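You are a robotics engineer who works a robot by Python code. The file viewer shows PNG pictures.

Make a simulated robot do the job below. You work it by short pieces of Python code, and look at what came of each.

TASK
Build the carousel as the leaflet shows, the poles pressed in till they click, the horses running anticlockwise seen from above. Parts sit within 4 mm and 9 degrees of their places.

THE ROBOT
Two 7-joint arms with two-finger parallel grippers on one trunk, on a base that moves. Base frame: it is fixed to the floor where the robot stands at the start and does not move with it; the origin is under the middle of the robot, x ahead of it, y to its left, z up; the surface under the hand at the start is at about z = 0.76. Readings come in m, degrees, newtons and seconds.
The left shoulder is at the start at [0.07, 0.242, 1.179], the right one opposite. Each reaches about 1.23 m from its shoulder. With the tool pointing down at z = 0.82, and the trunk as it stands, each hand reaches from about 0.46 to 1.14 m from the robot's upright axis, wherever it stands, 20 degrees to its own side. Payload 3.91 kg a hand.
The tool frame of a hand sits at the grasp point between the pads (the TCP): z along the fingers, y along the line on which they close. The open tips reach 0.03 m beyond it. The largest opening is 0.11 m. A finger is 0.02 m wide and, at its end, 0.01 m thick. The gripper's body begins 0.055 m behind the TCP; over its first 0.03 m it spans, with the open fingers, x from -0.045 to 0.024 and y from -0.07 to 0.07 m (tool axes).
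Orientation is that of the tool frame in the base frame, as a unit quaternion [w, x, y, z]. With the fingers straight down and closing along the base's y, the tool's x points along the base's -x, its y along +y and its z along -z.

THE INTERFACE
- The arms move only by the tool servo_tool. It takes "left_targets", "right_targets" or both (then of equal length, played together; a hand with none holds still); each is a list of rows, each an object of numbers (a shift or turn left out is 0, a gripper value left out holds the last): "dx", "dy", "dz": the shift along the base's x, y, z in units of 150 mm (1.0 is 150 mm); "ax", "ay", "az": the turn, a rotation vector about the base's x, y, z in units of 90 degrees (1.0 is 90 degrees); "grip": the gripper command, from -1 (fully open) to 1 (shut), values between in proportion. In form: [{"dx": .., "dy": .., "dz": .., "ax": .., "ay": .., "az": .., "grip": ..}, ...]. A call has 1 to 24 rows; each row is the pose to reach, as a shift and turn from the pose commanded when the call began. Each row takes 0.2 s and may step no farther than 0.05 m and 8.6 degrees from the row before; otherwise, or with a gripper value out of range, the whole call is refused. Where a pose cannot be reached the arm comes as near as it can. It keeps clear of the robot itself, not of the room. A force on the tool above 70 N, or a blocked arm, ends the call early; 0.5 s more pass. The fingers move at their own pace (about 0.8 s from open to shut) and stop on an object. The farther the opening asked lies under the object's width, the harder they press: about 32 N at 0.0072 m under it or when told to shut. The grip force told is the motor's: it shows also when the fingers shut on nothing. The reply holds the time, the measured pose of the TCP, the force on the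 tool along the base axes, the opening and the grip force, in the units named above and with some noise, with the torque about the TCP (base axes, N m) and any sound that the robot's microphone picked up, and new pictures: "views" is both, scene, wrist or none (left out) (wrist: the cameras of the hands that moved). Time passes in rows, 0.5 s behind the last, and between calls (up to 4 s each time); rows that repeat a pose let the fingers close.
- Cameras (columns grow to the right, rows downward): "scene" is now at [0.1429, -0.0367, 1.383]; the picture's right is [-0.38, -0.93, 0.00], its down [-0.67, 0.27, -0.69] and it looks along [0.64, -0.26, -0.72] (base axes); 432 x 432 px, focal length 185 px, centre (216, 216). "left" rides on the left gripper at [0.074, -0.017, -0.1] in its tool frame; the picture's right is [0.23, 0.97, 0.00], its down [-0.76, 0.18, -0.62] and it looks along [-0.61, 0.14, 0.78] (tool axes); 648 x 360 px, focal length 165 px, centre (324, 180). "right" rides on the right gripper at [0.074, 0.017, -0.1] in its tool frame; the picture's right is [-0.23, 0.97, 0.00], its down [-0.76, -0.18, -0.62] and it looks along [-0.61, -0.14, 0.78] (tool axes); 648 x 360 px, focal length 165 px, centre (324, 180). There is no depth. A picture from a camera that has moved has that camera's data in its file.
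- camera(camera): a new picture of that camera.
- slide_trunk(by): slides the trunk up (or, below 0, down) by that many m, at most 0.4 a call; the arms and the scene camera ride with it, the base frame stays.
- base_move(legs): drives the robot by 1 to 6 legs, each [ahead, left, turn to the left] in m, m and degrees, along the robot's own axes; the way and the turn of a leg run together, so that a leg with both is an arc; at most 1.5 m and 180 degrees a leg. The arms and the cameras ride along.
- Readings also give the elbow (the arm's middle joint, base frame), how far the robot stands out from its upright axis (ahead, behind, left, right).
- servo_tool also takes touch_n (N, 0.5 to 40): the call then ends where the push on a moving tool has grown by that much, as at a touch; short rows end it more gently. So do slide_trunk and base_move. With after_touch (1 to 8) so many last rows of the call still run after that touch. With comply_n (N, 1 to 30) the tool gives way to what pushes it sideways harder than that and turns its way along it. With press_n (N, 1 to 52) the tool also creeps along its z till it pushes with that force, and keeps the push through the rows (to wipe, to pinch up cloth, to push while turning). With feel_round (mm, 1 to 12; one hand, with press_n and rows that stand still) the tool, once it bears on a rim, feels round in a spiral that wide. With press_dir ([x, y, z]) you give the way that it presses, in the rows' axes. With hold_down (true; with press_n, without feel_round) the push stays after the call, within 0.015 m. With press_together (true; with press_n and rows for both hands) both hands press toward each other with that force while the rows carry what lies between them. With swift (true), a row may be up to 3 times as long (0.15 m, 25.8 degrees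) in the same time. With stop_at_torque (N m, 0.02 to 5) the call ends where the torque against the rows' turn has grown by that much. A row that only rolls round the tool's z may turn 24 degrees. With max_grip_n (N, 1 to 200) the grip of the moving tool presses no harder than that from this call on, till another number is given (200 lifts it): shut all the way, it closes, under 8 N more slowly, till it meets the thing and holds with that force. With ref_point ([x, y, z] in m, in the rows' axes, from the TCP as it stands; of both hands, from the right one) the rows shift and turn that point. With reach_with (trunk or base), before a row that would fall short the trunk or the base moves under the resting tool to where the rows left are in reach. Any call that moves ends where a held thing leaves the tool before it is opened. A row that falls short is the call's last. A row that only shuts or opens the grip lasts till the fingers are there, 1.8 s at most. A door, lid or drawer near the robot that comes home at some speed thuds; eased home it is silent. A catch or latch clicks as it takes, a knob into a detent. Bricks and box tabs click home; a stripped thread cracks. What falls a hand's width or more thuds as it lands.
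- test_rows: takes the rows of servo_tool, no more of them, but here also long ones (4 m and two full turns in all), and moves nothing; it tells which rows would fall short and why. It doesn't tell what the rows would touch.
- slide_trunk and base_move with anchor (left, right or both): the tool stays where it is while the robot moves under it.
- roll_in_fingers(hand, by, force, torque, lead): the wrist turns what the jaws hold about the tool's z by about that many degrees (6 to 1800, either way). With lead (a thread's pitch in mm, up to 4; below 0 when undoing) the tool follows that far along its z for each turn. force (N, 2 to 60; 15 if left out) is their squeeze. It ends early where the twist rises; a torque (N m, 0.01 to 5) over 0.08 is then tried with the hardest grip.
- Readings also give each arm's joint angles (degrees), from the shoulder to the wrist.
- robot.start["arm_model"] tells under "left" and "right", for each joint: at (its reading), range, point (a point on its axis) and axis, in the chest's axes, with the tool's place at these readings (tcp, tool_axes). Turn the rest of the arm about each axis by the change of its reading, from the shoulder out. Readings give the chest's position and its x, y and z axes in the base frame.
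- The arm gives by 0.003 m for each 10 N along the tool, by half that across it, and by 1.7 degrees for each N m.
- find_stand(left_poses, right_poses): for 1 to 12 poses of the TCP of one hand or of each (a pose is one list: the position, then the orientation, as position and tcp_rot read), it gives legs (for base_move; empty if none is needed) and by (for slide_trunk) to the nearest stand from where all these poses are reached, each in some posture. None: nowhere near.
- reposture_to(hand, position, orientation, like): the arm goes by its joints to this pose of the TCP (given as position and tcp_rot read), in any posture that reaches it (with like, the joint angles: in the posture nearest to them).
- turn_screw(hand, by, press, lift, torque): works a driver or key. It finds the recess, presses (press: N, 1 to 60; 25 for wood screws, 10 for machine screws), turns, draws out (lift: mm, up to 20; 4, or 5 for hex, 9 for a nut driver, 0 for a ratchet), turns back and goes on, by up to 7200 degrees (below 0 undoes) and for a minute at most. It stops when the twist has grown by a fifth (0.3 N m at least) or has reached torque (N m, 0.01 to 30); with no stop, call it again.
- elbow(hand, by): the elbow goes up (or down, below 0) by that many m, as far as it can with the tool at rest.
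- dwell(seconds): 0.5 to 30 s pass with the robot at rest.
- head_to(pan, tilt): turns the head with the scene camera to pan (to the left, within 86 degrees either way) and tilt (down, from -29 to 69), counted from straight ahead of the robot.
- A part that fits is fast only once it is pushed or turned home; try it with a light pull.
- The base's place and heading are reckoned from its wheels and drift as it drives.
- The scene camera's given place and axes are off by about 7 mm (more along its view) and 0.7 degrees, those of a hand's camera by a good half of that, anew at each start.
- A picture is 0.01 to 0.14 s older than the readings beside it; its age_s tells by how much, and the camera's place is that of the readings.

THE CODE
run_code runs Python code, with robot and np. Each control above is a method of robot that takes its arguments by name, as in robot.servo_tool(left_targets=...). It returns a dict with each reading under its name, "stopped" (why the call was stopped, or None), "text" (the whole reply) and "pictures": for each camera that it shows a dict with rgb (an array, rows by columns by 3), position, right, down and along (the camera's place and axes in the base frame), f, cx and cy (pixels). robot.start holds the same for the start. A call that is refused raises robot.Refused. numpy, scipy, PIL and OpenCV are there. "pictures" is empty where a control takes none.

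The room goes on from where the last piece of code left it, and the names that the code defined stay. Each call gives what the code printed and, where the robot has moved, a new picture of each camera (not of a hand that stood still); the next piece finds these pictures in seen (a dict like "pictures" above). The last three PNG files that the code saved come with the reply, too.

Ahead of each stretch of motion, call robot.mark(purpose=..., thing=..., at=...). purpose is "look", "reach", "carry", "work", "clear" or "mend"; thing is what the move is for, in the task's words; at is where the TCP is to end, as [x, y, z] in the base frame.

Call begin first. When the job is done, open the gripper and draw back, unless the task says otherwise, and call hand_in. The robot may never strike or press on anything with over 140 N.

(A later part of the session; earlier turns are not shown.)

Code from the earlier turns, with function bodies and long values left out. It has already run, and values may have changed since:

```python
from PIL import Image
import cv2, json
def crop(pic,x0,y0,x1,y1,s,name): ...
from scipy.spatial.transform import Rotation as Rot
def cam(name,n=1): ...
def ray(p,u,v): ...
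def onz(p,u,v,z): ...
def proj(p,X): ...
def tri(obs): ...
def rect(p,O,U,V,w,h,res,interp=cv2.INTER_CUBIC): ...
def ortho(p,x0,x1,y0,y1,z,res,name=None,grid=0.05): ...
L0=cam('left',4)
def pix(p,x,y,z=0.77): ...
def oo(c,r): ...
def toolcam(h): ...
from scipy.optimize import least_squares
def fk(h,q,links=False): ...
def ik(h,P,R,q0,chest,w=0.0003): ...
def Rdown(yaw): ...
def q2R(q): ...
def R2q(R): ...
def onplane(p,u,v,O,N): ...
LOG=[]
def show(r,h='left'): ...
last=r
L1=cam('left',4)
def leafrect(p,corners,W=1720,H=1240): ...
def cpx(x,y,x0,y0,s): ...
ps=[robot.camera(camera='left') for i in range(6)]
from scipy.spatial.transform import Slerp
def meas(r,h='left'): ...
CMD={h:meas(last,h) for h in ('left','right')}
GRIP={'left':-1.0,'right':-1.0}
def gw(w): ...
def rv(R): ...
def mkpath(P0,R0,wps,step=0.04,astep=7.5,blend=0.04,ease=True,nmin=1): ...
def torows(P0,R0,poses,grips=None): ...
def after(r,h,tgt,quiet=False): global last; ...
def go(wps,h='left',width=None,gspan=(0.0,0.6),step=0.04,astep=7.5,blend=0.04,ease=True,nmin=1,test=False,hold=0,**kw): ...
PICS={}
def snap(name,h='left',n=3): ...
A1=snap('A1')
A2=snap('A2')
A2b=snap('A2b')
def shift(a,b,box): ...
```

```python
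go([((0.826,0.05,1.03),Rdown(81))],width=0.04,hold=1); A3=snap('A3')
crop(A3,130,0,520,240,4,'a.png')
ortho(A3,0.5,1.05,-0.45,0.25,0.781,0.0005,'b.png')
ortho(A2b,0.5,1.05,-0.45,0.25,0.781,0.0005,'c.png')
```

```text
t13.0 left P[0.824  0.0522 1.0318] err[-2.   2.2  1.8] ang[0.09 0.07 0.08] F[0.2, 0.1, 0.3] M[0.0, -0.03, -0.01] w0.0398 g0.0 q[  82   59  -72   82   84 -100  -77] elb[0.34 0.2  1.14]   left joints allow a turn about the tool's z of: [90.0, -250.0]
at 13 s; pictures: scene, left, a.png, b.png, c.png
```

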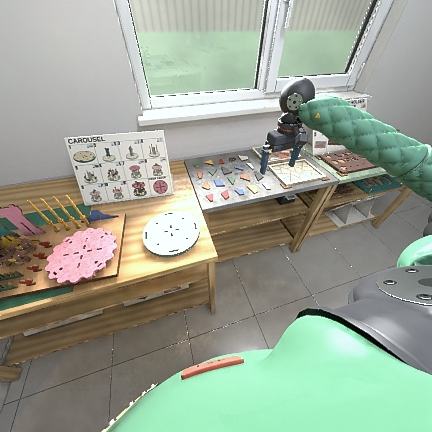

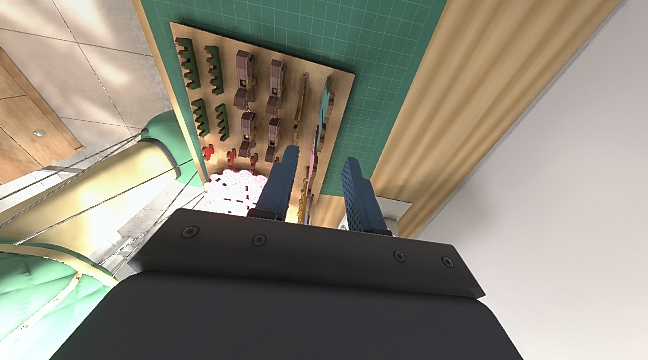

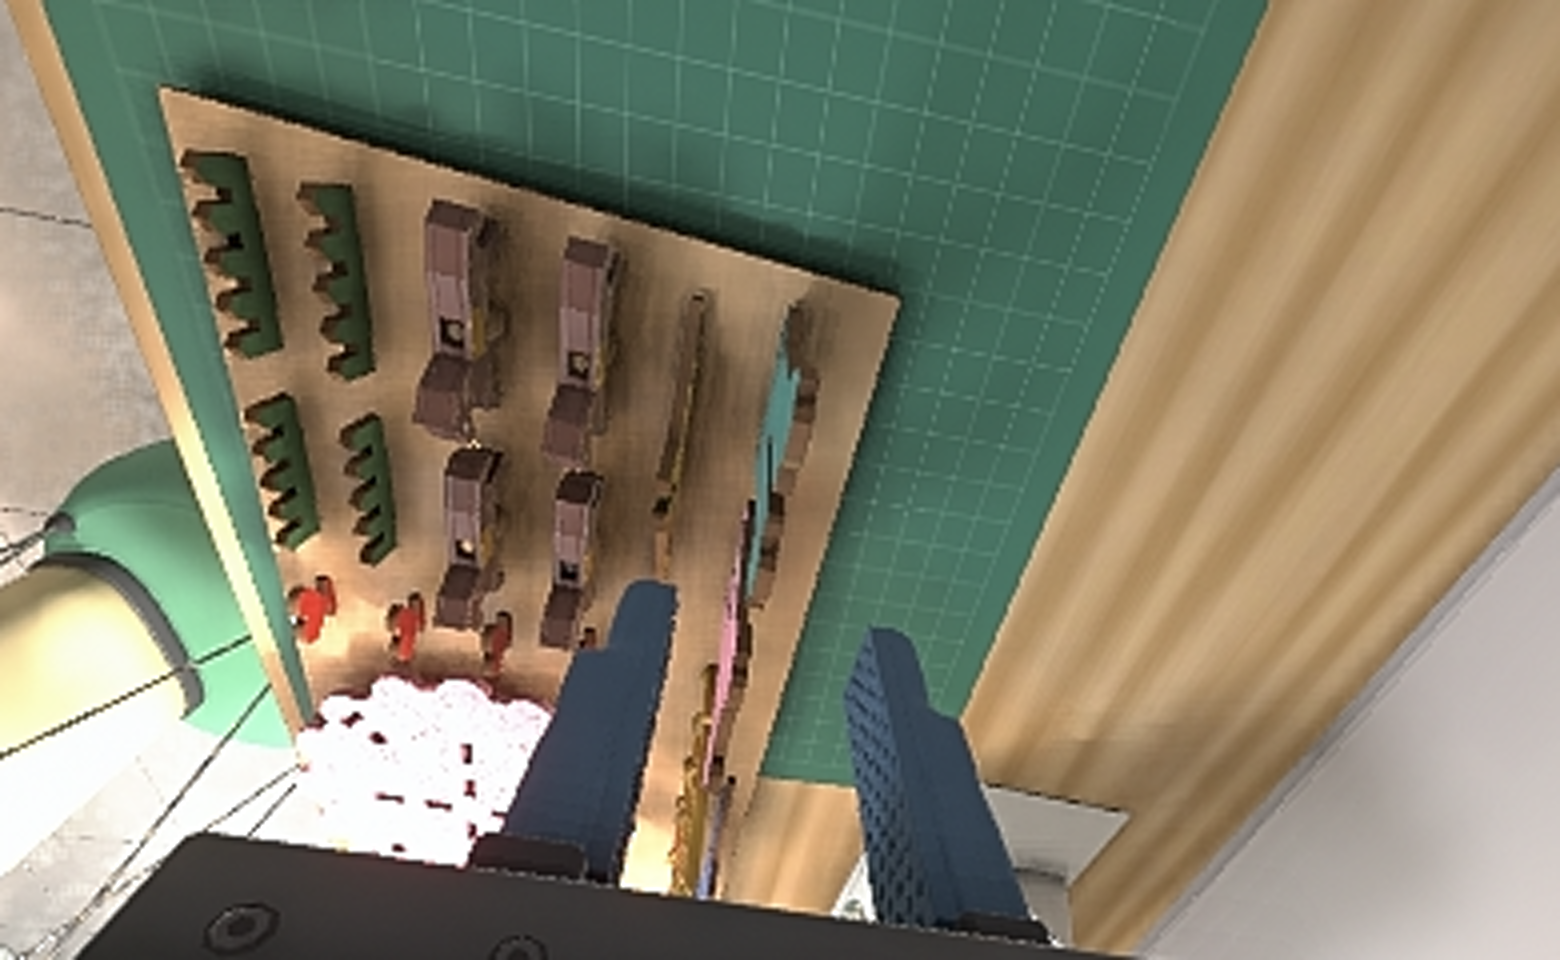

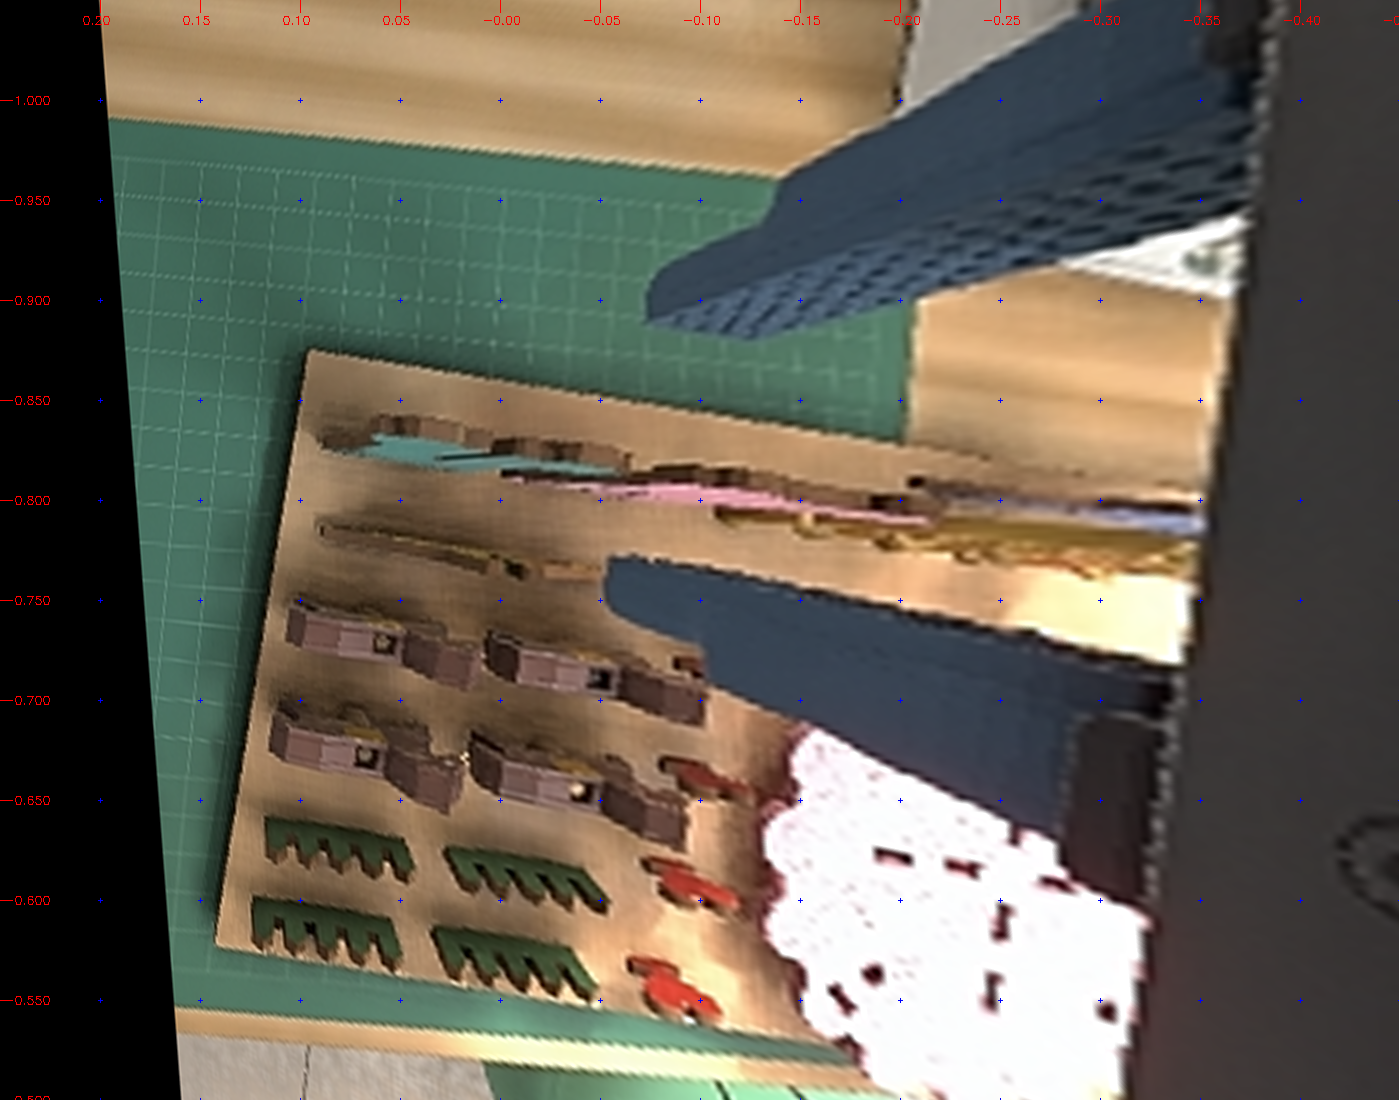

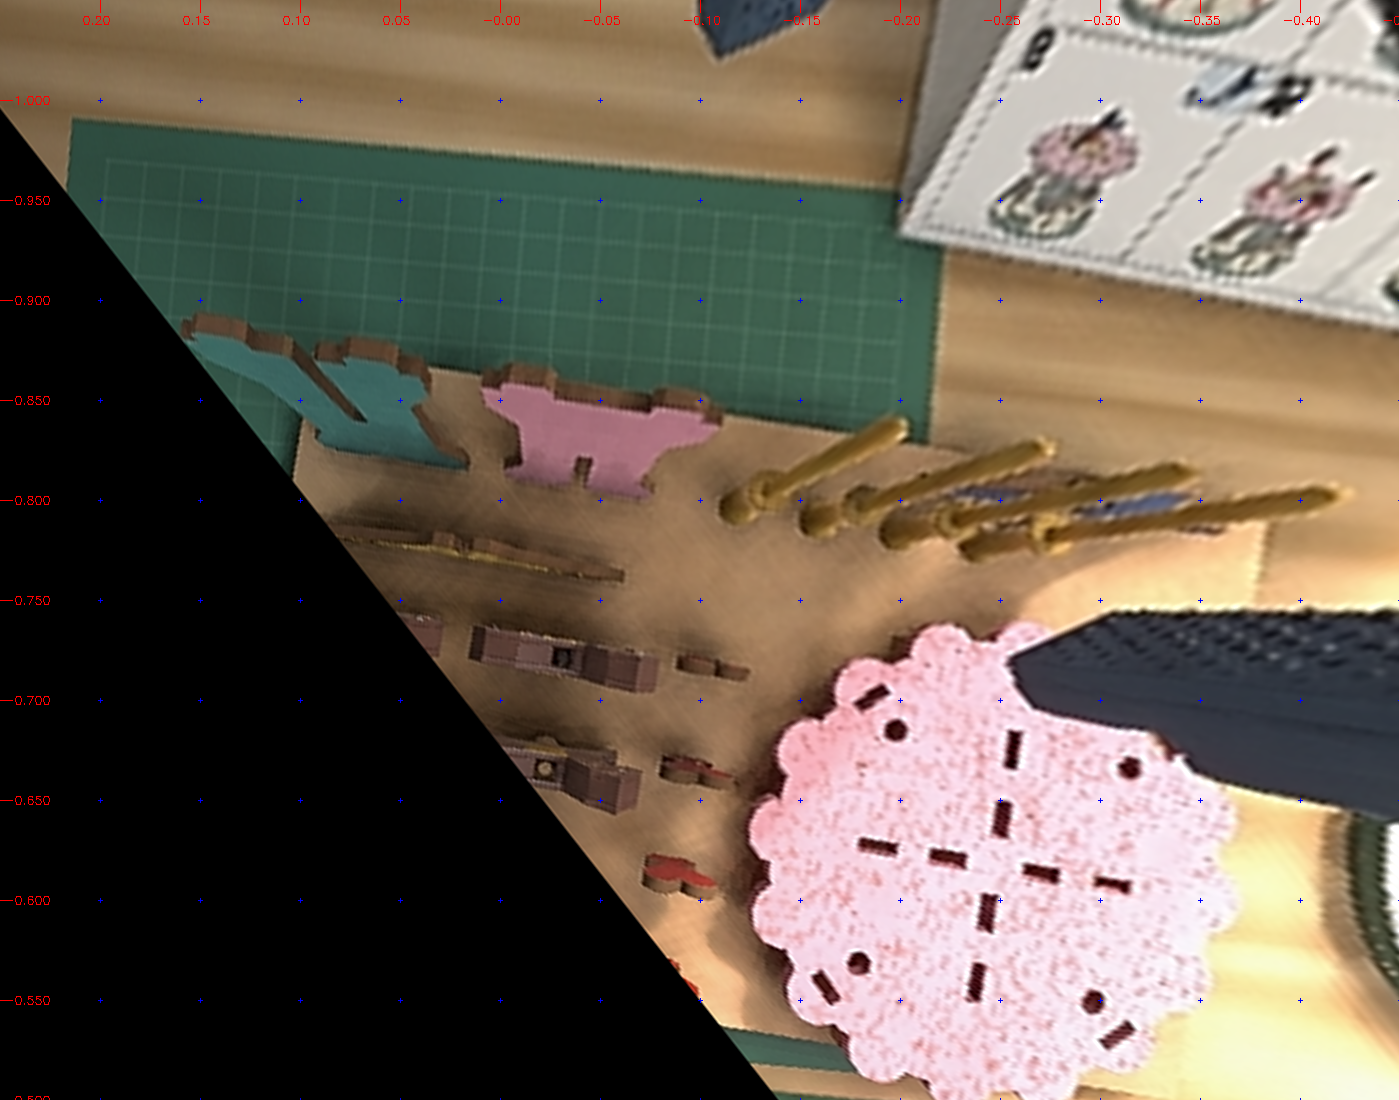

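```python
from scipy.ndimage import map_coordinates, gaussian_filter, binary_erosion, gaussian_filter1d
PICS['L0']=L0;PICS['L1']=L1;L0['h']=L1['h']='left'
CAL={'left':np.zeros(7),'right':np.zeros(7)}
def corr(p,c=None,extra=None):
    if c is None: c=CAL[p['h']]
    Rm=np.c_[p['right'],p['down'],p['along']]; u,_,vt=np.linalg.svd(Rm); Rm=u@vt
    if extra is None: extra=p.get('extra')
    q=dict(p); q['position']=p['position']+Rm@c[3:6]; Rn=Rm@Rot.from_rotvec(c[:3]).as_matrix()
    if extra is not None:
        Rn=Rot.from_rotvec(extra[:3]).as_matrix()@Rn; q['position']=q['position']+extra[3:6]
    q['right'],q['down'],q['along']=Rn.T; q['f']=p['f']*(1+c[6]); q['cx']=p['cx']-0.5; q['cy']=p['cy']-0.5
    return q
def matpts(m,ij):
    c,s=np.cos(m[2]),np.sin(m[2]); U=np.array([-s*-1,-c]); V=np.array([-c,-s])
    U=np.array([s,-c])
    xy=m[:2]+m[3]*(ij[:,:1]*U+ij[:,1:]*V)
    return np.c_[xy,np.full(len(ij),m[4])]
mat=np.array([0.9875,0.2085,np.radians(-4.8),0.02,0.761])
def matmask(p):
    a=gaussian_filter(p['rgb'].astype(float),(0.7,0.7,0))
    m=(a[...,1]>a[...,0]*1.18)&(a[...,1]>a[...,2]*1.06)&(a[...,1]>50)&(a[...,2]>a[...,0]*1.0)
    return binary_erosion(m,iterations=3)
def gridobs(p,q,m,rng=2.5):
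    g=p['rgb'].astype(float).sum(2)/3; M=matmask(p); out=[]
    off=np.arange(-rng-1.5,rng+1.51,0.1)
    for dirn in (0,1):
        for a in range(22):
            for b in range(21):
                e=np.array([[a,b+0.15],[a,b+0.85]]) if dirn==0 else np.array([[b+0.15,a],[b+0.85,a]])
                X=matpts(m,e)
                if ((X-q['position'])@q['along']).min()<0.05: continue
                uv=proj(q,X); c=uv.mean(0)
                if not(3<uv[:,0].min() and uv[:,0].max()<644 and 3<uv[:,1].min() and uv[:,1].max()<356): continue
                if not all(M[int(round(w[1])),int(round(w[0]))] for w in (uv[0],uv[1],c)): continue
                t=uv[1]-uv[0]; L=np.linalg.norm(t); t/=L; n=np.array([-t[1],t[0]])
                nb=proj(q,matpts(m,e+([1,0] if dirn==0 else [0,1]))).mean(0)
                sp=abs((nb-c)@n)
                if sp<5 or L<3: continue
                pts=uv[0]+np.linspace(0,1,12)[:,None,None]*(uv[1]-uv[0])+off[None,:,None]*n
                pr=map_coordinates(g,[pts[...,1],pts[...,0]],order=3,mode='nearest',prefilter=False).mean(0)
                rd=-gaussian_filter1d(pr,6,order=2,mode='nearest')*100
                ok=np.abs(off)<=min(rng,sp/2.2); k=np.argmax(np.where(ok,rd,-1e9))
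                if rd[k]<1.5 or not(ok[k-1] and ok[k+1]): continue
                out.append(np.r_[e.ravel(),c+off[k]*n])
    return np.array(out)
def lineres(q,X0,X1,uv):
    a=proj(q,X0); b=proj(q,X1); t=b-a; t/=np.linalg.norm(t,axis=1)[:,None]
    d=uv-a; return d[:,0]*t[:,1]-d[:,1]*t[:,0]
def gridres(q,m,o): return lineres(q,matpts(m,o[:,0:2]),matpts(m,o[:,2:4]),o[:,4:6])
GO={}
for nm in ['L0','L1','A1','A2b','A3']:
    p=PICS[nm]; ex=np.zeros(6)
    for it in range(4):
        o=gridobs(p,corr(p,None,ex),mat,rng=[3,2,1.5,1.2][it])
        s=least_squares(lambda x:np.r_[gridres(corr(p,None,x),mat,o),x*[20,20,20,30,30,30]],ex,loss='soft_l1',f_scale=0.3); ex=s.x
    res=gridres(corr(p,None,ex),mat,o); GO[nm]=o
    print(nm,len(o),'rms',res.std().round(3),'med',np.median(abs(res)).round(3),np.degrees(ex[:3]).round(2),(ex[3:]*1000).round(1))
```

```text
L0 278 rms 0.166 med 0.102 [ 0.19 -0.06 -0.  ] [ 0.  -2.6 -3.5]
L1 221 rms 0.248 med 0.104 [-0.12  0.14  0.09] [ 1.6 -1.8  0.1]
A1 220 rms 0.176 med 0.099 [ 0.03 -0.28  0.14] [ 0.4 -0.4 -2.6]
A2b 177 rms 0.167 med 0.095 [ 0.08 -1.08  0.14] [-1.   0.7 -7.6]
A3 198 rms 0.137 med 0.1 [ 0.02 -0.28  0.14] [ 4.6 -1.4 -4.4]
at 13 s; pictures: none, as the robot has not moved
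```

```python
def lum(p): return p['rgb'].astype(float).sum(2)/3
def edgeobs(g,q,X0,X1,n,rng=2.0,pol=0,thr=6,valid=None,trim=0.03):
    # pol: +1 brighter to the left of the line's direction in the picture (n = (-ty,tx)), 0 any
    out=[]; off=np.arange(-rng-1.5,rng+1.51,0.1); ts=np.linspace(trim,1-trim,n+1)
    for a,b in zip(ts[:-1],ts[1:]):
        X=np.array([X0+(X1-X0)*a,X0+(X1-X0)*b])
        if ((X-q['position'])@q['along']).min()<0.02: continue
        uv=proj(q,X); H,W=g.shape[:2]
        if not(2<uv[:,0].min() and uv[:,0].max()<W-3 and 2<uv[:,1].min() and uv[:,1].max()<H-3): continue
        c=uv.mean(0)
        if valid is not None and not valid(c): continue
        t=uv[1]-uv[0]; L=np.linalg.norm(t); t/=L; nn=np.array([-t[1],t[0]])
        pts=uv[0]+np.linspace(0,1,12)[:,None,None]*(uv[1]-uv[0])+off[None,:,None]*nn
        pr=map_coordinates(g,[pts[...,1],pts[...,0]],order=1,mode='nearest').mean(0)
        d=gaussian_filter1d(pr,5,order=1,mode='nearest')*10
        d=np.abs(d) if pol==0 else d*pol
        ok=np.abs(off)<=rng; k=np.argmax(np.where(ok,d,-1e9))
        if d[k]<thr or not(ok[k-1] and ok[k+1]): continue
        out.append(np.r_[a,b,c+off[k]*nn,d[k]])
    return np.array(out).reshape(-1,5)
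def traycorners(t):
    c,s=np.cos(t[2]),np.sin(t[2]); U=np.array([s,-c,0]); V=np.array([-c,-s,0]); O=np.array([t[0],t[1],t[5]])
    return np.array([O,O+U*t[3],O+U*t[3]+V*t[4],O+V*t[4]])
tray=np.array([0.875,0.096,np.radians(-8.9),0.478,0.302,0.78])
def woodside(p,q,C,k):
    ctr=C.mean(0)
    def f(c):
        X=onz(q,c[0],c[1],C[0,2]); e=C[(k+1)%4]-C[k]; e/=np.linalg.norm(e); n=(ctr-X)-((ctr-X)@e)*e; n/=np.linalg.norm(n)
        a=proj(q,X+n*0.008); b=proj(q,X-n*0.008)
        if min(a.min(),b.min())<0 or max(a[0],b[0])>646 or max(a[1],b[1])>358: return False
        ca=p['rgb'][int(a[1]+.5),int(a[0]+.5)].astype(float); cb=p['rgb'][int(b[1]+.5),int(b[0]+.5)].astype(float)
        return ca[0]>ca[1]*1.1 and ca[1]>ca[2]*1.2 and ca[0]>90 and ca[2]>0.45*ca[0] and (cb[1]>cb[0]*1.15)
    return f
def trayobs(p,q,t,rng):
    C=traycorners(t); out=[]
    for k in range(4):
        o=edgeobs(p['rgb'][...,0].astype(float),q,C[k],C[(k+1)%4],30,rng,0,10,woodside(p,q,C,k))
        out+= [np.r_[k,x[:4]] for x in o]
    return np.array(out).reshape(-1,5)
def trayres(q,t,o):
    if len(o)==0: return np.zeros(0)
    C=traycorners(t); k=o[:,0].astype(int); A=C[k]; B=C[(k+1)%4]
    return lineres(q,A+(B-A)*o[:,1:2],A+(B-A)*o[:,2:3],o[:,3:5])
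VIEWS=['L1','A1','A2b','A3']
def solve(views,sig_t=0.0004,sig_r=np.radians(0.05),fitf=False,its=3,cal=None,verbose=True):
    global mat,tray
    cal=CAL['left'].copy(); exs=np.zeros((len(views),6))
    for it in range(its):
        TO={v:trayobs(PICS[v],corr(PICS[v],cal,exs[i]),tray,[4,2,1.5,1.5][it]) for i,v in enumerate(views)}
        def f(x):
            c=x[:7]; m=x[7:12]; t=x[12:18]; e=x[18:].reshape(-1,6); out=[]
            for i,v in enumerate(views):
                q=corr(PICS[v],c,e[i]); out+=[gridres(q,m,GO[v])/0.25,trayres(q,t,TO[v])/0.3]
            return np.concatenate(out)
        def pri(x):
            e=x[18:].reshape(-1,6)
            return np.r_[x[:3]/np.radians(0.4),x[3:6]/0.004,x[6]/(0.01 if fitf else 1e-5),(e[:,:3]/sig_r).ravel(),(e[:,3:]/sig_t).ravel()]
        def rob(r): return np.sign(r)*np.sqrt(2*(np.sqrt(1+r*r)-1))
        s=least_squares(lambda x:np.r_[rob(f(x)),pri(x)],np.r_[cal,mat,tray,exs.ravel()],x_scale=0.001)
        x=s.x; cal=x[:7]; mat=x[7:12]; tray=x[12:18]; exs=x[18:].reshape(-1,6)
    sd=np.sqrt(np.diag(np.linalg.inv(s.jac.T@s.jac)))
    print('cal rot',np.degrees(cal[:3]).round(3),'+-',np.degrees(sd[:3]).round(3),'t',(cal[3:6]*1000).round(2),'+-',(sd[3:6]*1000).round(2),'f',cal[6].round(4),'cost',s.cost.round(1))
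    print('mat',mat.round(4),np.degrees(mat[2]).round(2),'tray',tray.round(4),np.degrees(tray[2]).round(2),'sd z',sd[11].round(4),sd[17].round(4))
    for i,v in enumerate(views):
        q=corr(PICS[v],cal,exs[i]); print(v,len(GO[v]),len(TO[v]),gridres(q,mat,GO[v]).std().round(2),np.round(trayres(q,tray,TO[v]).std(),2),np.degrees(exs[i,:3]).round(3),(exs[i,3:]*1000).round(2))
    return cal,exs
cal,exs=solve(VIEWS)
cal2,exs2=solve(VIEWS,fitf=True)
cal3,exs3=solve(VIEWS,sig_t=0.0015,sig_r=np.radians(0.2))
```

```text
Traceback (most recent call last):
  File "code14", line 68, in <module>
    cal,exs=solve(VIEWS)
            ~~~~~^^^^^^^
  File "code14", line 62, in solve
    sd=np.sqrt(np.diag(np.linalg.inv(s.jac.T@s.jac)))
                       ~~~~~~~~~~~~~^^^^^^^^^^^^^^^
numpy.linalg.LinAlgError: Singular matrix
at 13 s; pictures: none, as the robot has not moved
```

```python
tray0=np.array([0.875,0.096,np.radians(-8.9),0.478,0.302,0.78]); tray=tray0.copy()
def rob(r): return np.sign(r)*np.sqrt(2*(np.sqrt(1+r*r)-1))
def solve(views,sig_t=0.0004,sig_r=np.radians(0.05),fitf=False,its=3):
    global mat,tray
    cal=CAL['left'].copy(); exs=np.zeros((len(views),6))
    for it in range(its):
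        TO={v:trayobs(PICS[v],corr(PICS[v],cal,exs[i]),tray,[4,2,1.5,1.5][it]) for i,v in enumerate(views)}
        def f(x):
            c=x[:7]; m=x[7:12]; t=x[12:18]; e=x[18:].reshape(-1,6); out=[]
            for i,v in enumerate(views):
                q=corr(PICS[v],c,e[i]); out+=[gridres(q,m,GO[v])/0.25,trayres(q,t,TO[v])/0.3]
            return np.concatenate(out)
        def pri(x):
            e=x[18:].reshape(-1,6)
            return np.r_[x[:3]/np.radians(0.4),x[3:6]/0.004,x[6]/(0.01 if fitf else 1e-5),(e[:,:3]/sig_r).ravel(),(e[:,3:]/sig_t).ravel(),(x[12:18]-tray0)/0.03]
        s=least_squares(lambda x:np.r_[rob(f(x)),pri(x)],np.r_[cal,mat,tray,exs.ravel()],x_scale=0.001)
        x=s.x; cal=x[:7]; mat=x[7:12]; tray=x[12:18]; exs=x[18:].reshape(-1,6)
    sd=np.sqrt(np.diag(np.linalg.inv(s.jac.T@s.jac)))
    print('cal rot',np.degrees(cal[:3]).round(3),'+-',np.degrees(sd[:3]).round(3),'t',(cal[3:6]*1000).round(2),'+-',(sd[3:6]*1000).round(2),'f',cal[6].round(4),'cost',s.cost.round(1))
    print('mat',mat.round(4),np.degrees(mat[2]).round(2),'tray',tray.round(4),np.degrees(tray[2]).round(2),'sd z',sd[11].round(4),sd[17].round(4))
    for i,v in enumerate(views):
        q=corr(PICS[v],cal,exs[i]); print(v,len(GO[v]),len(TO[v]),gridres(q,mat,GO[v]).std().round(2),np.round(trayres(q,tray,TO[v]).std(),2),np.degrees(exs[i,:3]).round(3),(exs[i,3:]*1000).round(2))
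    return cal,exs
cal,exs=solve(VIEWS)
cal2,exs2=solve(VIEWS,fitf=True)
cal3,exs3=solve(VIEWS,sig_t=0.0015,sig_r=np.radians(0.2))
```

```text
cal rot [-0.069  0.233  0.129] +- [0.052 0.187 0.232] t [ 3.92  0.52 -0.3 ] +- [1.99 3.03 3.41] f -0.0 cost 192.1
mat [ 0.9848  0.2081 -0.0858  0.0198  0.7702] -4.92 tray [ 0.8808  0.0954 -0.1577  0.478   0.297   0.7877] -9.04 sd z 0.0048 0.0047
L1 221 22 0.25 0.07 [-0.046 -0.013  0.009] [0.14 0.04 0.04]
A1 220 25 0.18 0.05 [-0.022 -0.     0.034] [-0.37 -0.25  0.45]
A2b 177 9 0.18 0.03 [ 0.054 -0.056 -0.011] [ 0.44  0.41 -0.53]
A3 198 59 0.14 0.08 [-0.001  0.005 -0.031] [-0.21 -0.2   0.04]
cal rot [-0.053  0.228  0.129] +- [0.057 0.187 0.232] t [ 3.86  0.74 -0.11] +- [1.99 3.05 3.42] f -0.0012 cost 191.8
mat [ 0.9848  0.2081 -0.0858  0.0198  0.7704] -4.92 tray [ 0.8808  0.0954 -0.1578  0.478   0.2971  0.7878] -9.04 sd z 0.0048 0.0047
L1 221 22 0.25 0.06 [-0.049 -0.012  0.007] [0.14 0.04 0.04]
A1 220 25 0.18 0.06 [-0.024  0.001  0.035] [-0.36 -0.24  0.45]
A2b 177 9 0.18 0.04 [ 0.053 -0.055 -0.008] [ 0.45  0.4  -0.51]
A3 198 60 0.14 0.08 [-0.002 -0.001 -0.034] [-0.22 -0.2   0.02]
cal rot [-0.081  0.23   0.092] +- [0.108 0.226 0.273] t [ 2.34 -0.7  -0.55] +- [2.71 3.51 3.72] f -0.0 cost 181.3
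mat [ 0.9848  0.2096 -0.0849  0.0199  0.7667] -4.87 tray [ 0.8802  0.0961 -0.157   0.478   0.2984  0.7843] -8.99 sd z 0.0059 0.0057
L1 221 23 0.25 0.07 [-0.154  0.062  0.014] [ 0.42 -0.2   1.21]
A1 220 25 0.18 0.04 [-0.106 -0.06   0.029] [-0.7   0.16  0.87]
A2b 177 9 0.18 0.04 [ 0.044 -0.213 -0.013] [ 0.17  0.77 -1.56]
A3 198 57 0.14 0.07 [ 0.075 -0.078 -0.011] [ 0.09 -0.72 -0.52]
at 13 s; pictures: none, as the robot has not moved
```

```python
CAL['left']=cal
for i,v in enumerate(VIEWS): PICS[v]['extra']=exs[i]
cal,exs=solve(VIEWS); CAL['left']=cal
for i,v in enumerate(VIEWS): PICS[v]['extra']=exs[i]
def TF():
    c,s=np.cos(tray[2]),np.sin(tray[2]); return np.array([tray[0],tray[1],tray[5]]),np.array([s,-c,0]),np.array([-c,-s,0])
def tw(u,v,z=0):
    O,U,V=TF(); return O+U*u+V*v+np.array([0,0,z])
def wt(X):
    O,U,V=TF(); X=np.array(X)-O; return np.array([X@U,X@V,X[2]])
def gridim(im,a0,b0,res,sa,sb,step=0.01):
    im=np.ascontiguousarray(im); H,W=im.shape[:2]
    As=[a for a in np.arange(-1.5,1.5,step) if 0<=(a-a0)*sa/res<W]; Bs=[b for b in np.arange(-1.5,1.5,step) if 0<=(b-b0)*sb/res<H]
    for k,a in enumerate(As):
        c=int(round((a-a0)*sa/res)); cv2.line(im,(c,0),(c,8),(255,0,0),1); cv2.putText(im,'%d'%round(a*1000),(c-12,20),0,0.35,(255,255,0),1)
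        for b in Bs: cv2.drawMarker(im,(c,int(round((b-b0)*sb/res))),(0,255,255),cv2.MARKER_CROSS,3,1)
    for b in Bs:
        r=int(round((b-b0)*sb/res)); cv2.line(im,(0,r),(8,r),(255,0,0),1); cv2.putText(im,'%d'%round(b*1000),(10,r+4),0,0.35,(255,255,0),1)
    return im
def tface(nm,v,u0,u1,z0,z1,res=0.00025,gain=1.0):
    O,U,V=TF(); im=rect(corr(PICS[nm]),tw(u0,v,z1),U,[0,0,-1],u1-u0,z1-z0,res)
    return gridim(np.clip(im*gain,0,255).astype(np.uint8),u0,z1,res,1,-1)
def ttop(nm,z,u0,u1,v0,v1,res=0.00025,gain=1.0):
    O,U,V=TF(); im=rect(corr(PICS[nm]),tw(u0,v0,z),U,V,u1-u0,v1-v0,res)
    return gridim(np.clip(im*gain,0,255).astype(np.uint8),u0,v0,res,1,1)
def sv(name,*ims,axis=1):
    if axis==1:
        H=max(i.shape[0] for i in ims); ims=[np.pad(i,((0,H-i.shape[0]),(0,4),(0,0))) for i in ims]
    else:
        W=max(i.shape[1] for i in ims); ims=[np.pad(i,((0,4),(0,W-i.shape[1]),(0,0))) for i in ims]
    Image.fromarray(np.concatenate(ims,axis)).save(name)
sv('a.png',*[ttop(n,0,-0.01,0.36,0.02,0.10,0.00025,1.3) for n in ['A1','A2b','A3']],axis=0)
sv('b.png',*[ttop(n,0.165,-0.01,0.36,0.02,0.08,0.00025,1.3) for n in ['L1','A1','A2b','A3']],axis=0)
sv('c.png',tface('A2b',0.053,0.0,0.2,-0.01,0.19,gain=1.3),tface('A1',0.053,0.0,0.2,-0.01,0.19,gain=1.3))
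```

```text
cal rot [-0.07   0.234  0.13 ] +- [0.052 0.187 0.232] t [ 3.89  0.48 -0.32] +- [1.99 3.03 3.41] f -0.0 cost 192.1
mat [ 0.9848  0.2081 -0.0858  0.0198  0.7702] -4.92 tray [ 0.8808  0.0955 -0.1577  0.478   0.297   0.7876] -9.04 sd z 0.0048 0.0047
L1 221 22 0.25 0.07 [-0.046 -0.013  0.009] [0.14 0.04 0.04]
A1 220 25 0.18 0.06 [-0.022 -0.     0.034] [-0.37 -0.24  0.45]
A2b 177 9 0.18 0.03 [ 0.055 -0.057 -0.011] [ 0.44  0.41 -0.54]
A3 198 59 0.14 0.08 [-0.001  0.006 -0.032] [-0.21 -0.2   0.05]
at 13 s; pictures: a.png, b.png, c.png
```

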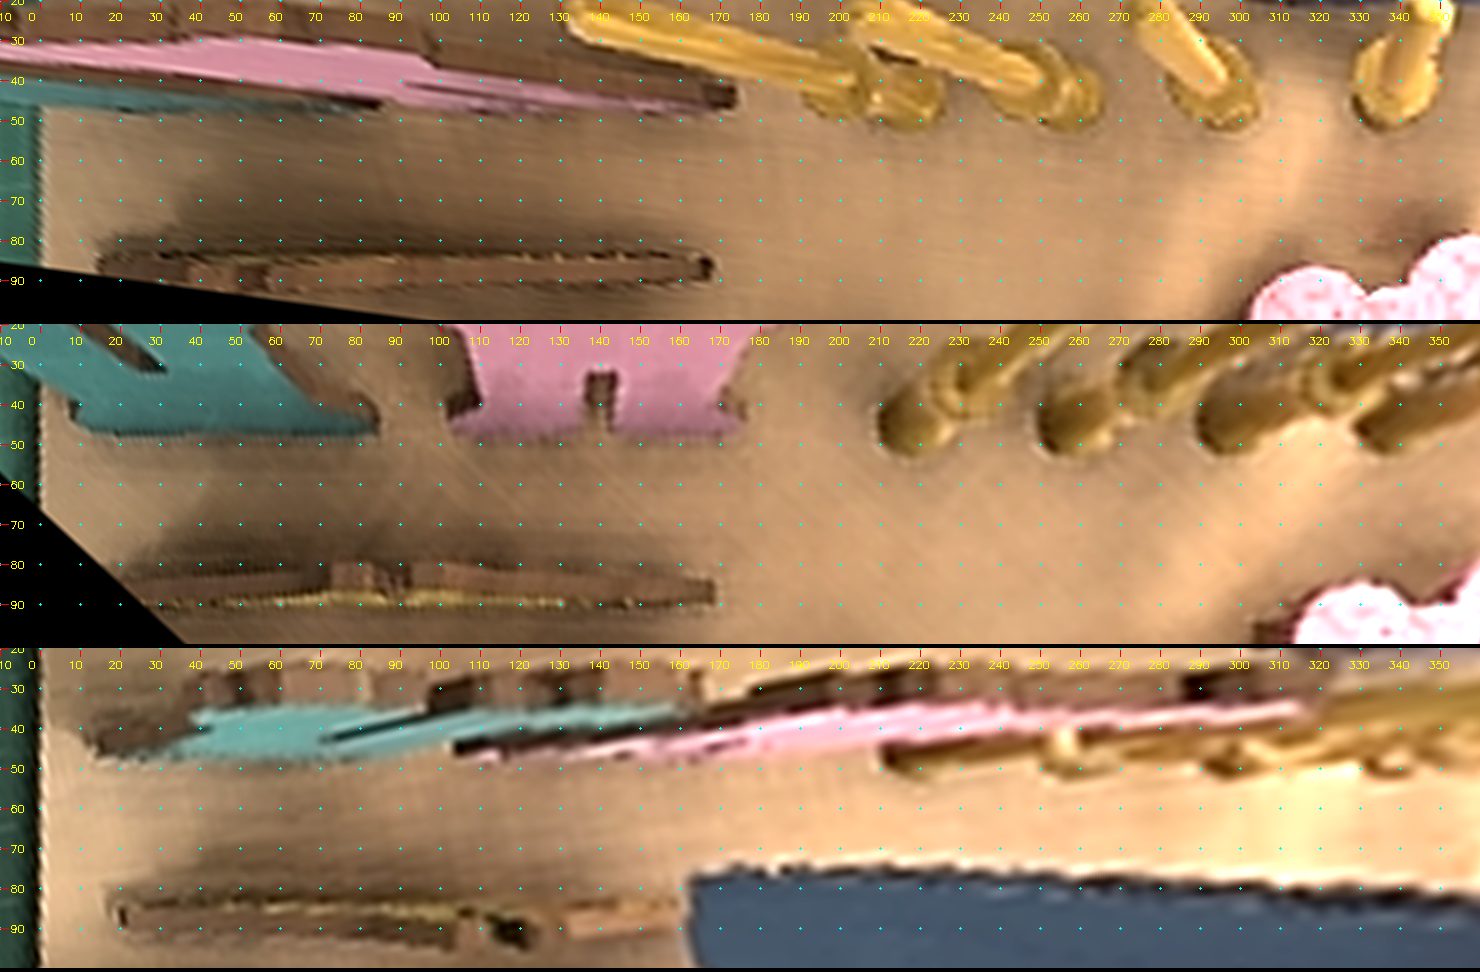

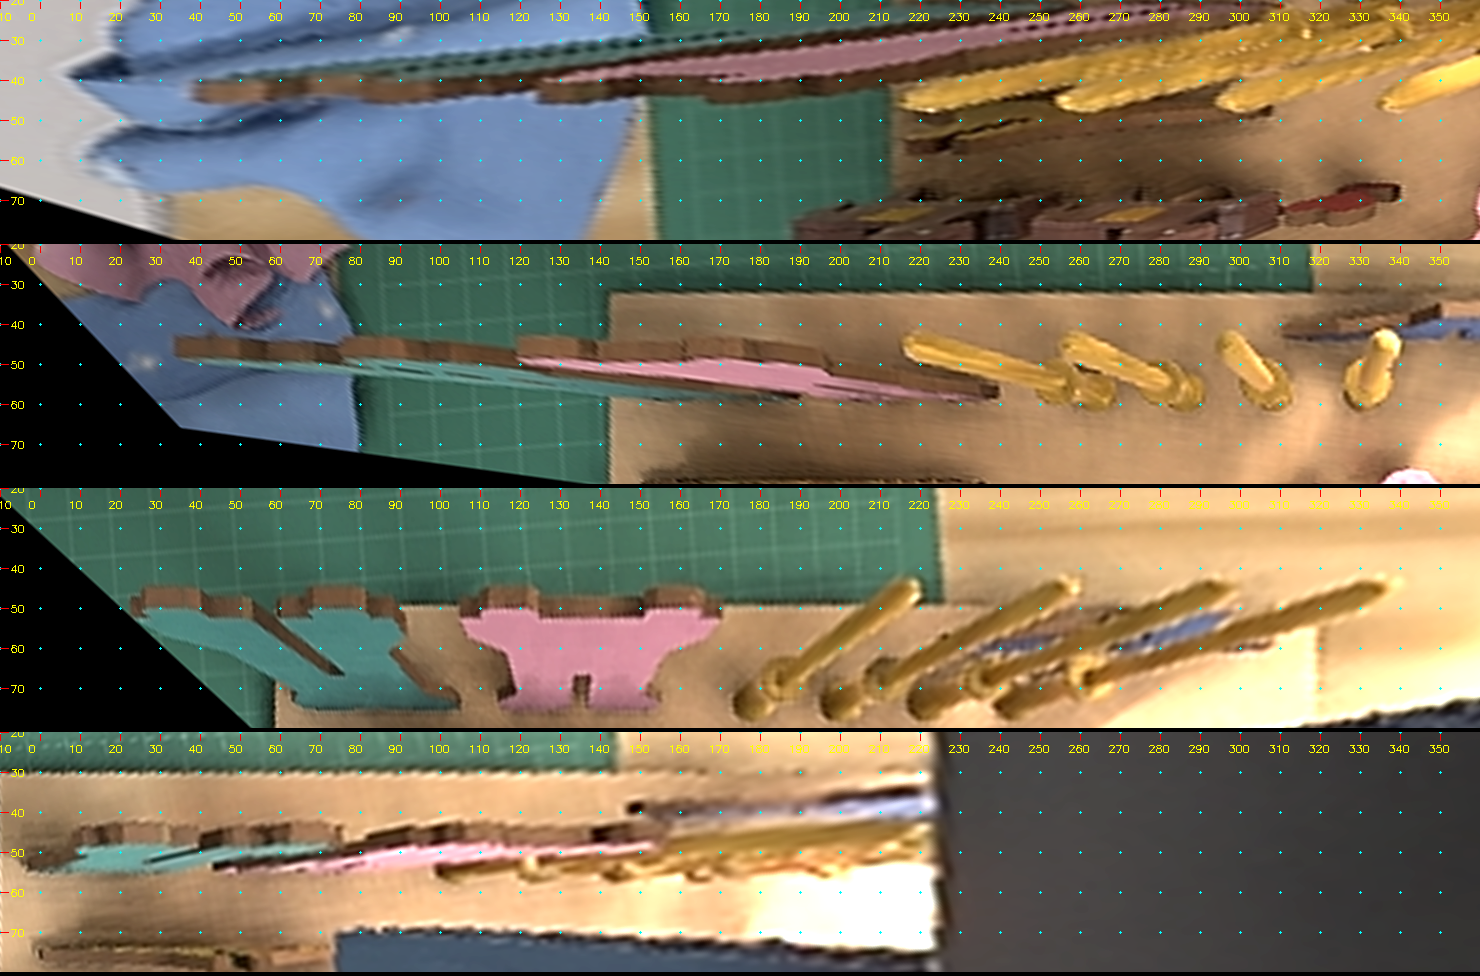

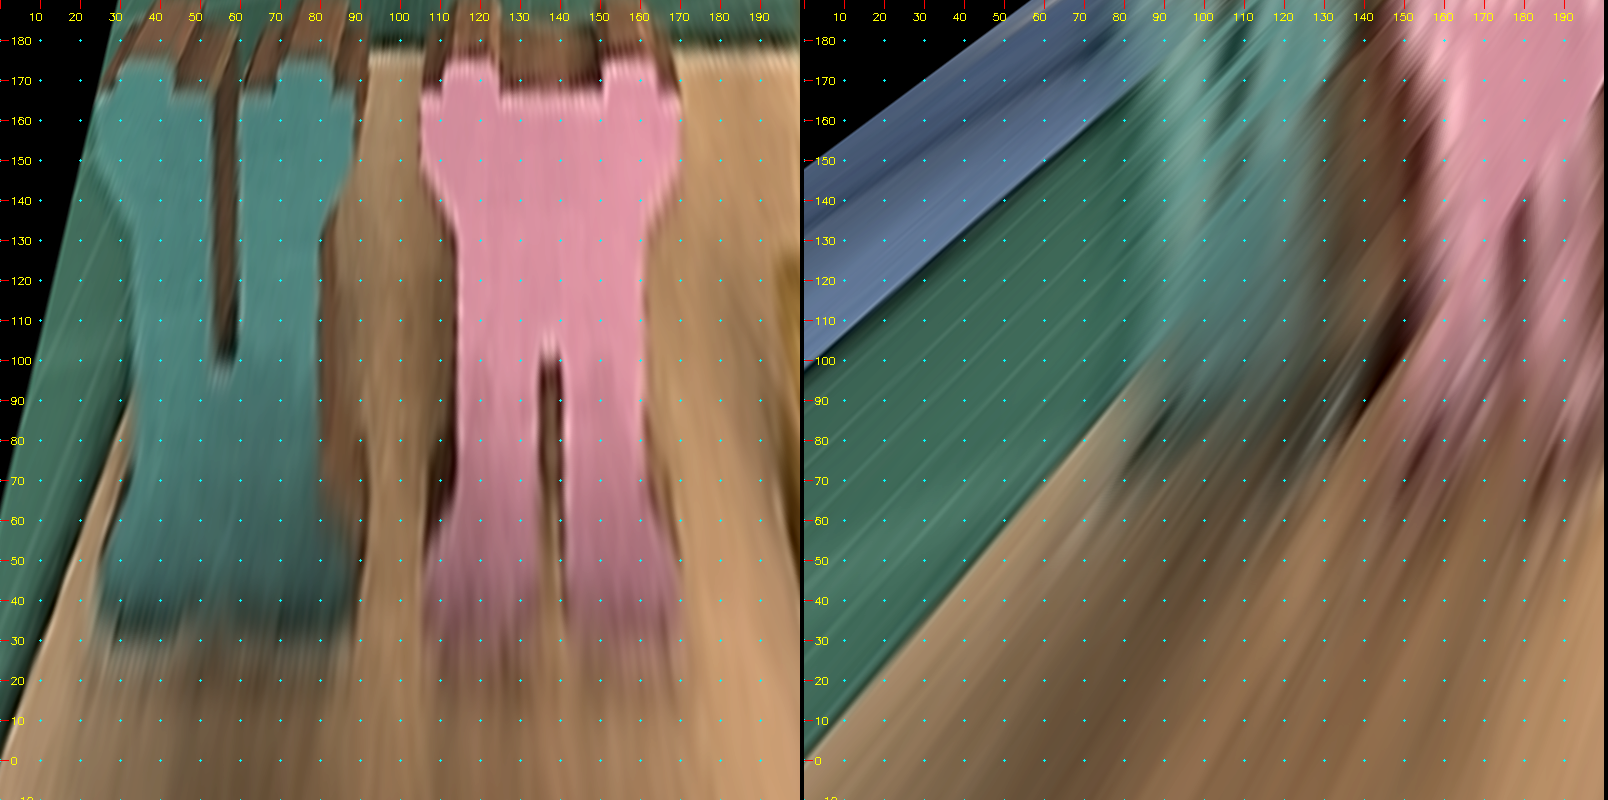

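```python
sv('c.png',tface('A2b',0.047,0.0,0.2,-0.01,0.18,res=0.0002,gain=1.3))
sv('b.png',*[ttop(n,0.153,0.0,0.2,0.03,0.065,0.000125,1.3) for n in ['L1','A1','A2b','A3']],axis=0)
print(wt(corr(A3)['position']),wt(meas(last)[0]))
```

```text
[-0.02216174  0.06277815  0.34375884] [0.05165562 0.04930272 0.24416891]
at 13 s; pictures: c.png, b.png
```

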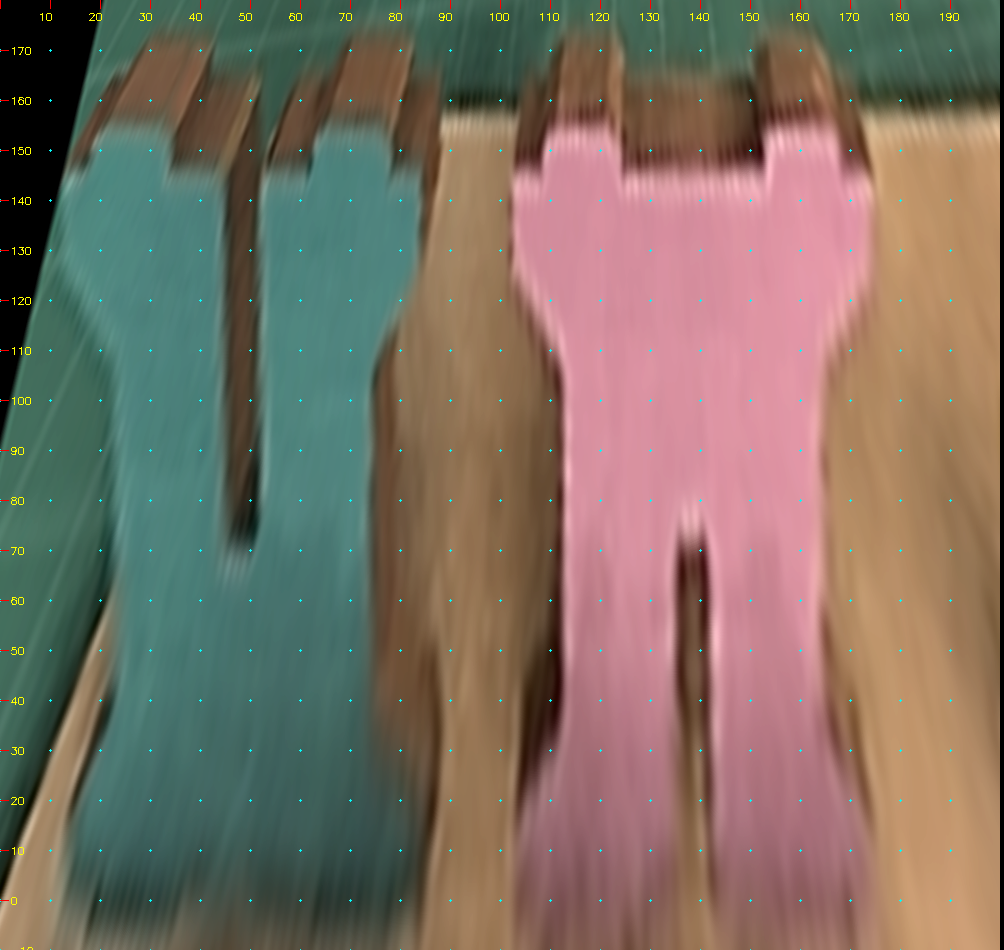

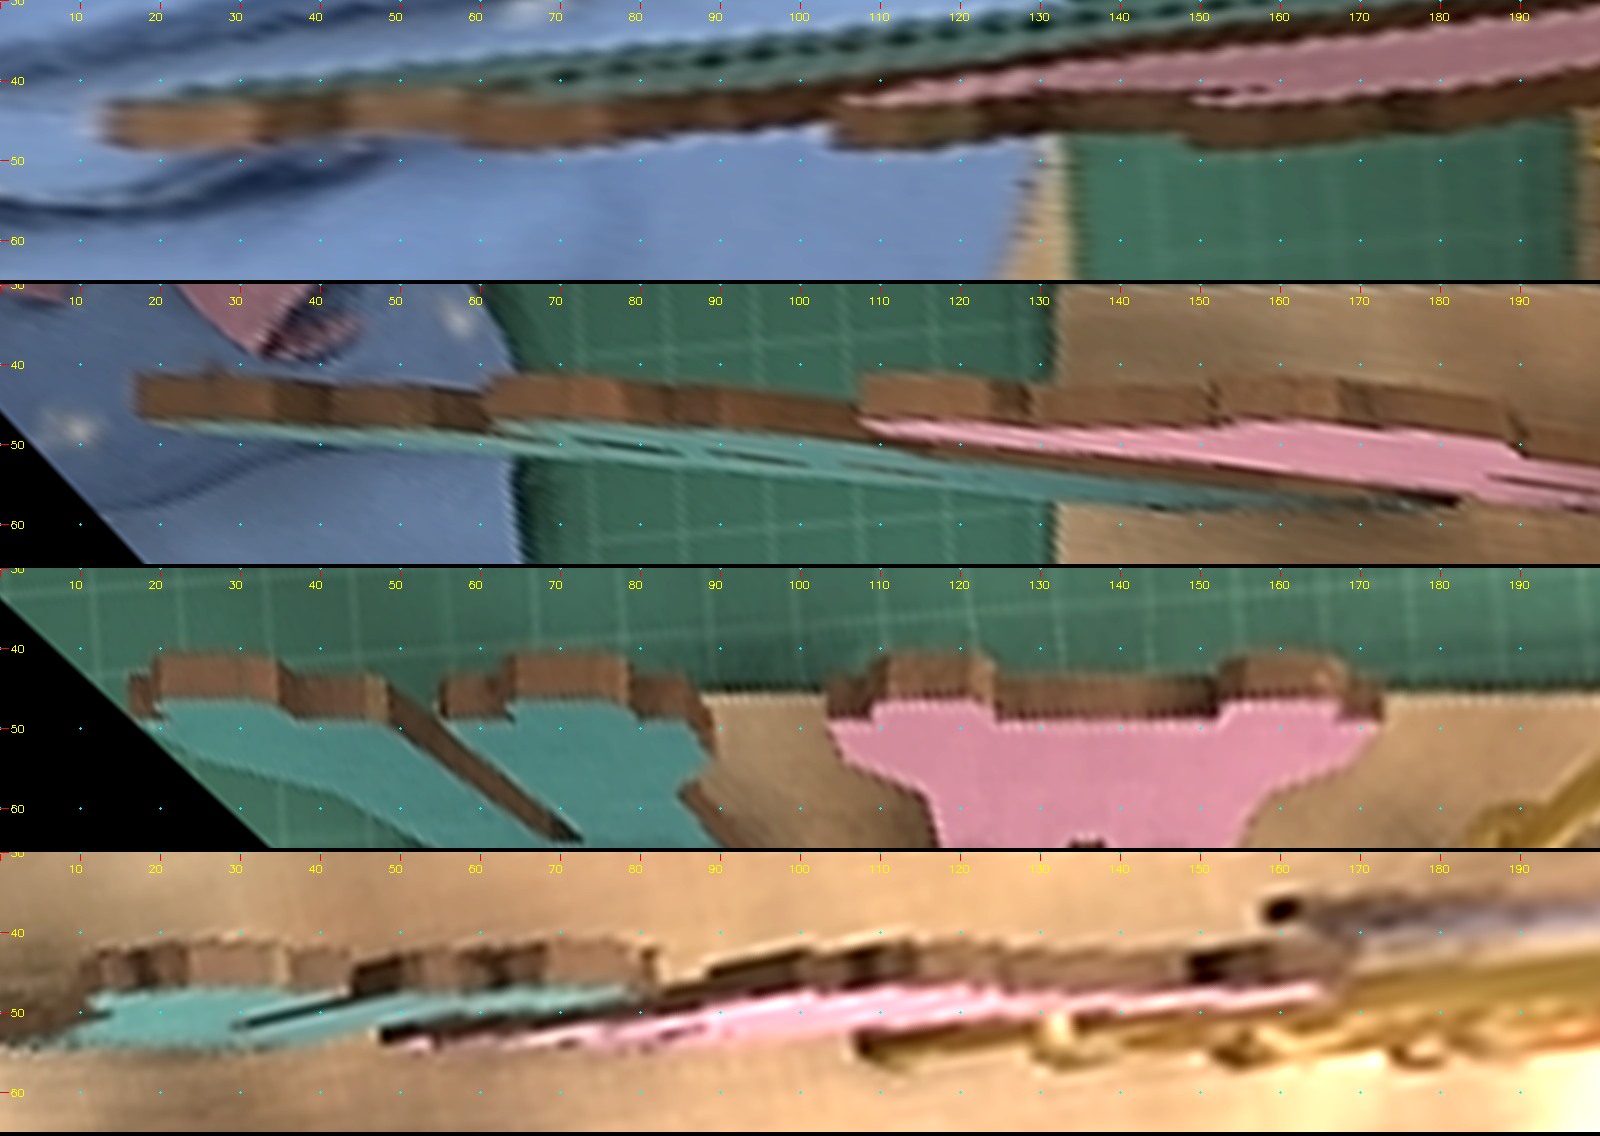

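```python
def anchor(h='left',k=1.0):
    P,R=meas(last,h); P0,R0=CMD[h]
    CMD[h]=(P0+k*(P-P0),Rot.from_rotvec(k*rv(R@R0.T)).as_matrix()@R0)
def tyaw(): return 90+np.degrees(tray[2])
anchor()
G=tw(0.0487,0.044,0.127); print(G,tyaw())
robot.mark(purpose='reach',thing='teal centre panel',at=G.tolist())
go([(G+[0,0,0.06],Rdown(tyaw())),(G,None)],width=0.022,gspan=(0.3,1),step=0.03,hold=1); A4=snap('A4')
crop(A4,200,0,450,240,5,'a.png')
```

```text
[0.82970107 0.05428621 0.91463109] 80.964909361498
t15.0 left P[0.8301 0.0542 0.9147] err[ 0.4 -0.1  0.1] ang[-0.24  0.1   0.11] F[0.4, -0.9, -0.9] M[0.02, 0.02, 0.0] w0.0223 g0.1 q[ 74  59 -74  81  82 -91 -78] elb[0.34 0.2  1.11]   left joints allow a turn about the tool's z of: [90.0, -250.0]
at 15 s; pictures: scene, left, a.png
```

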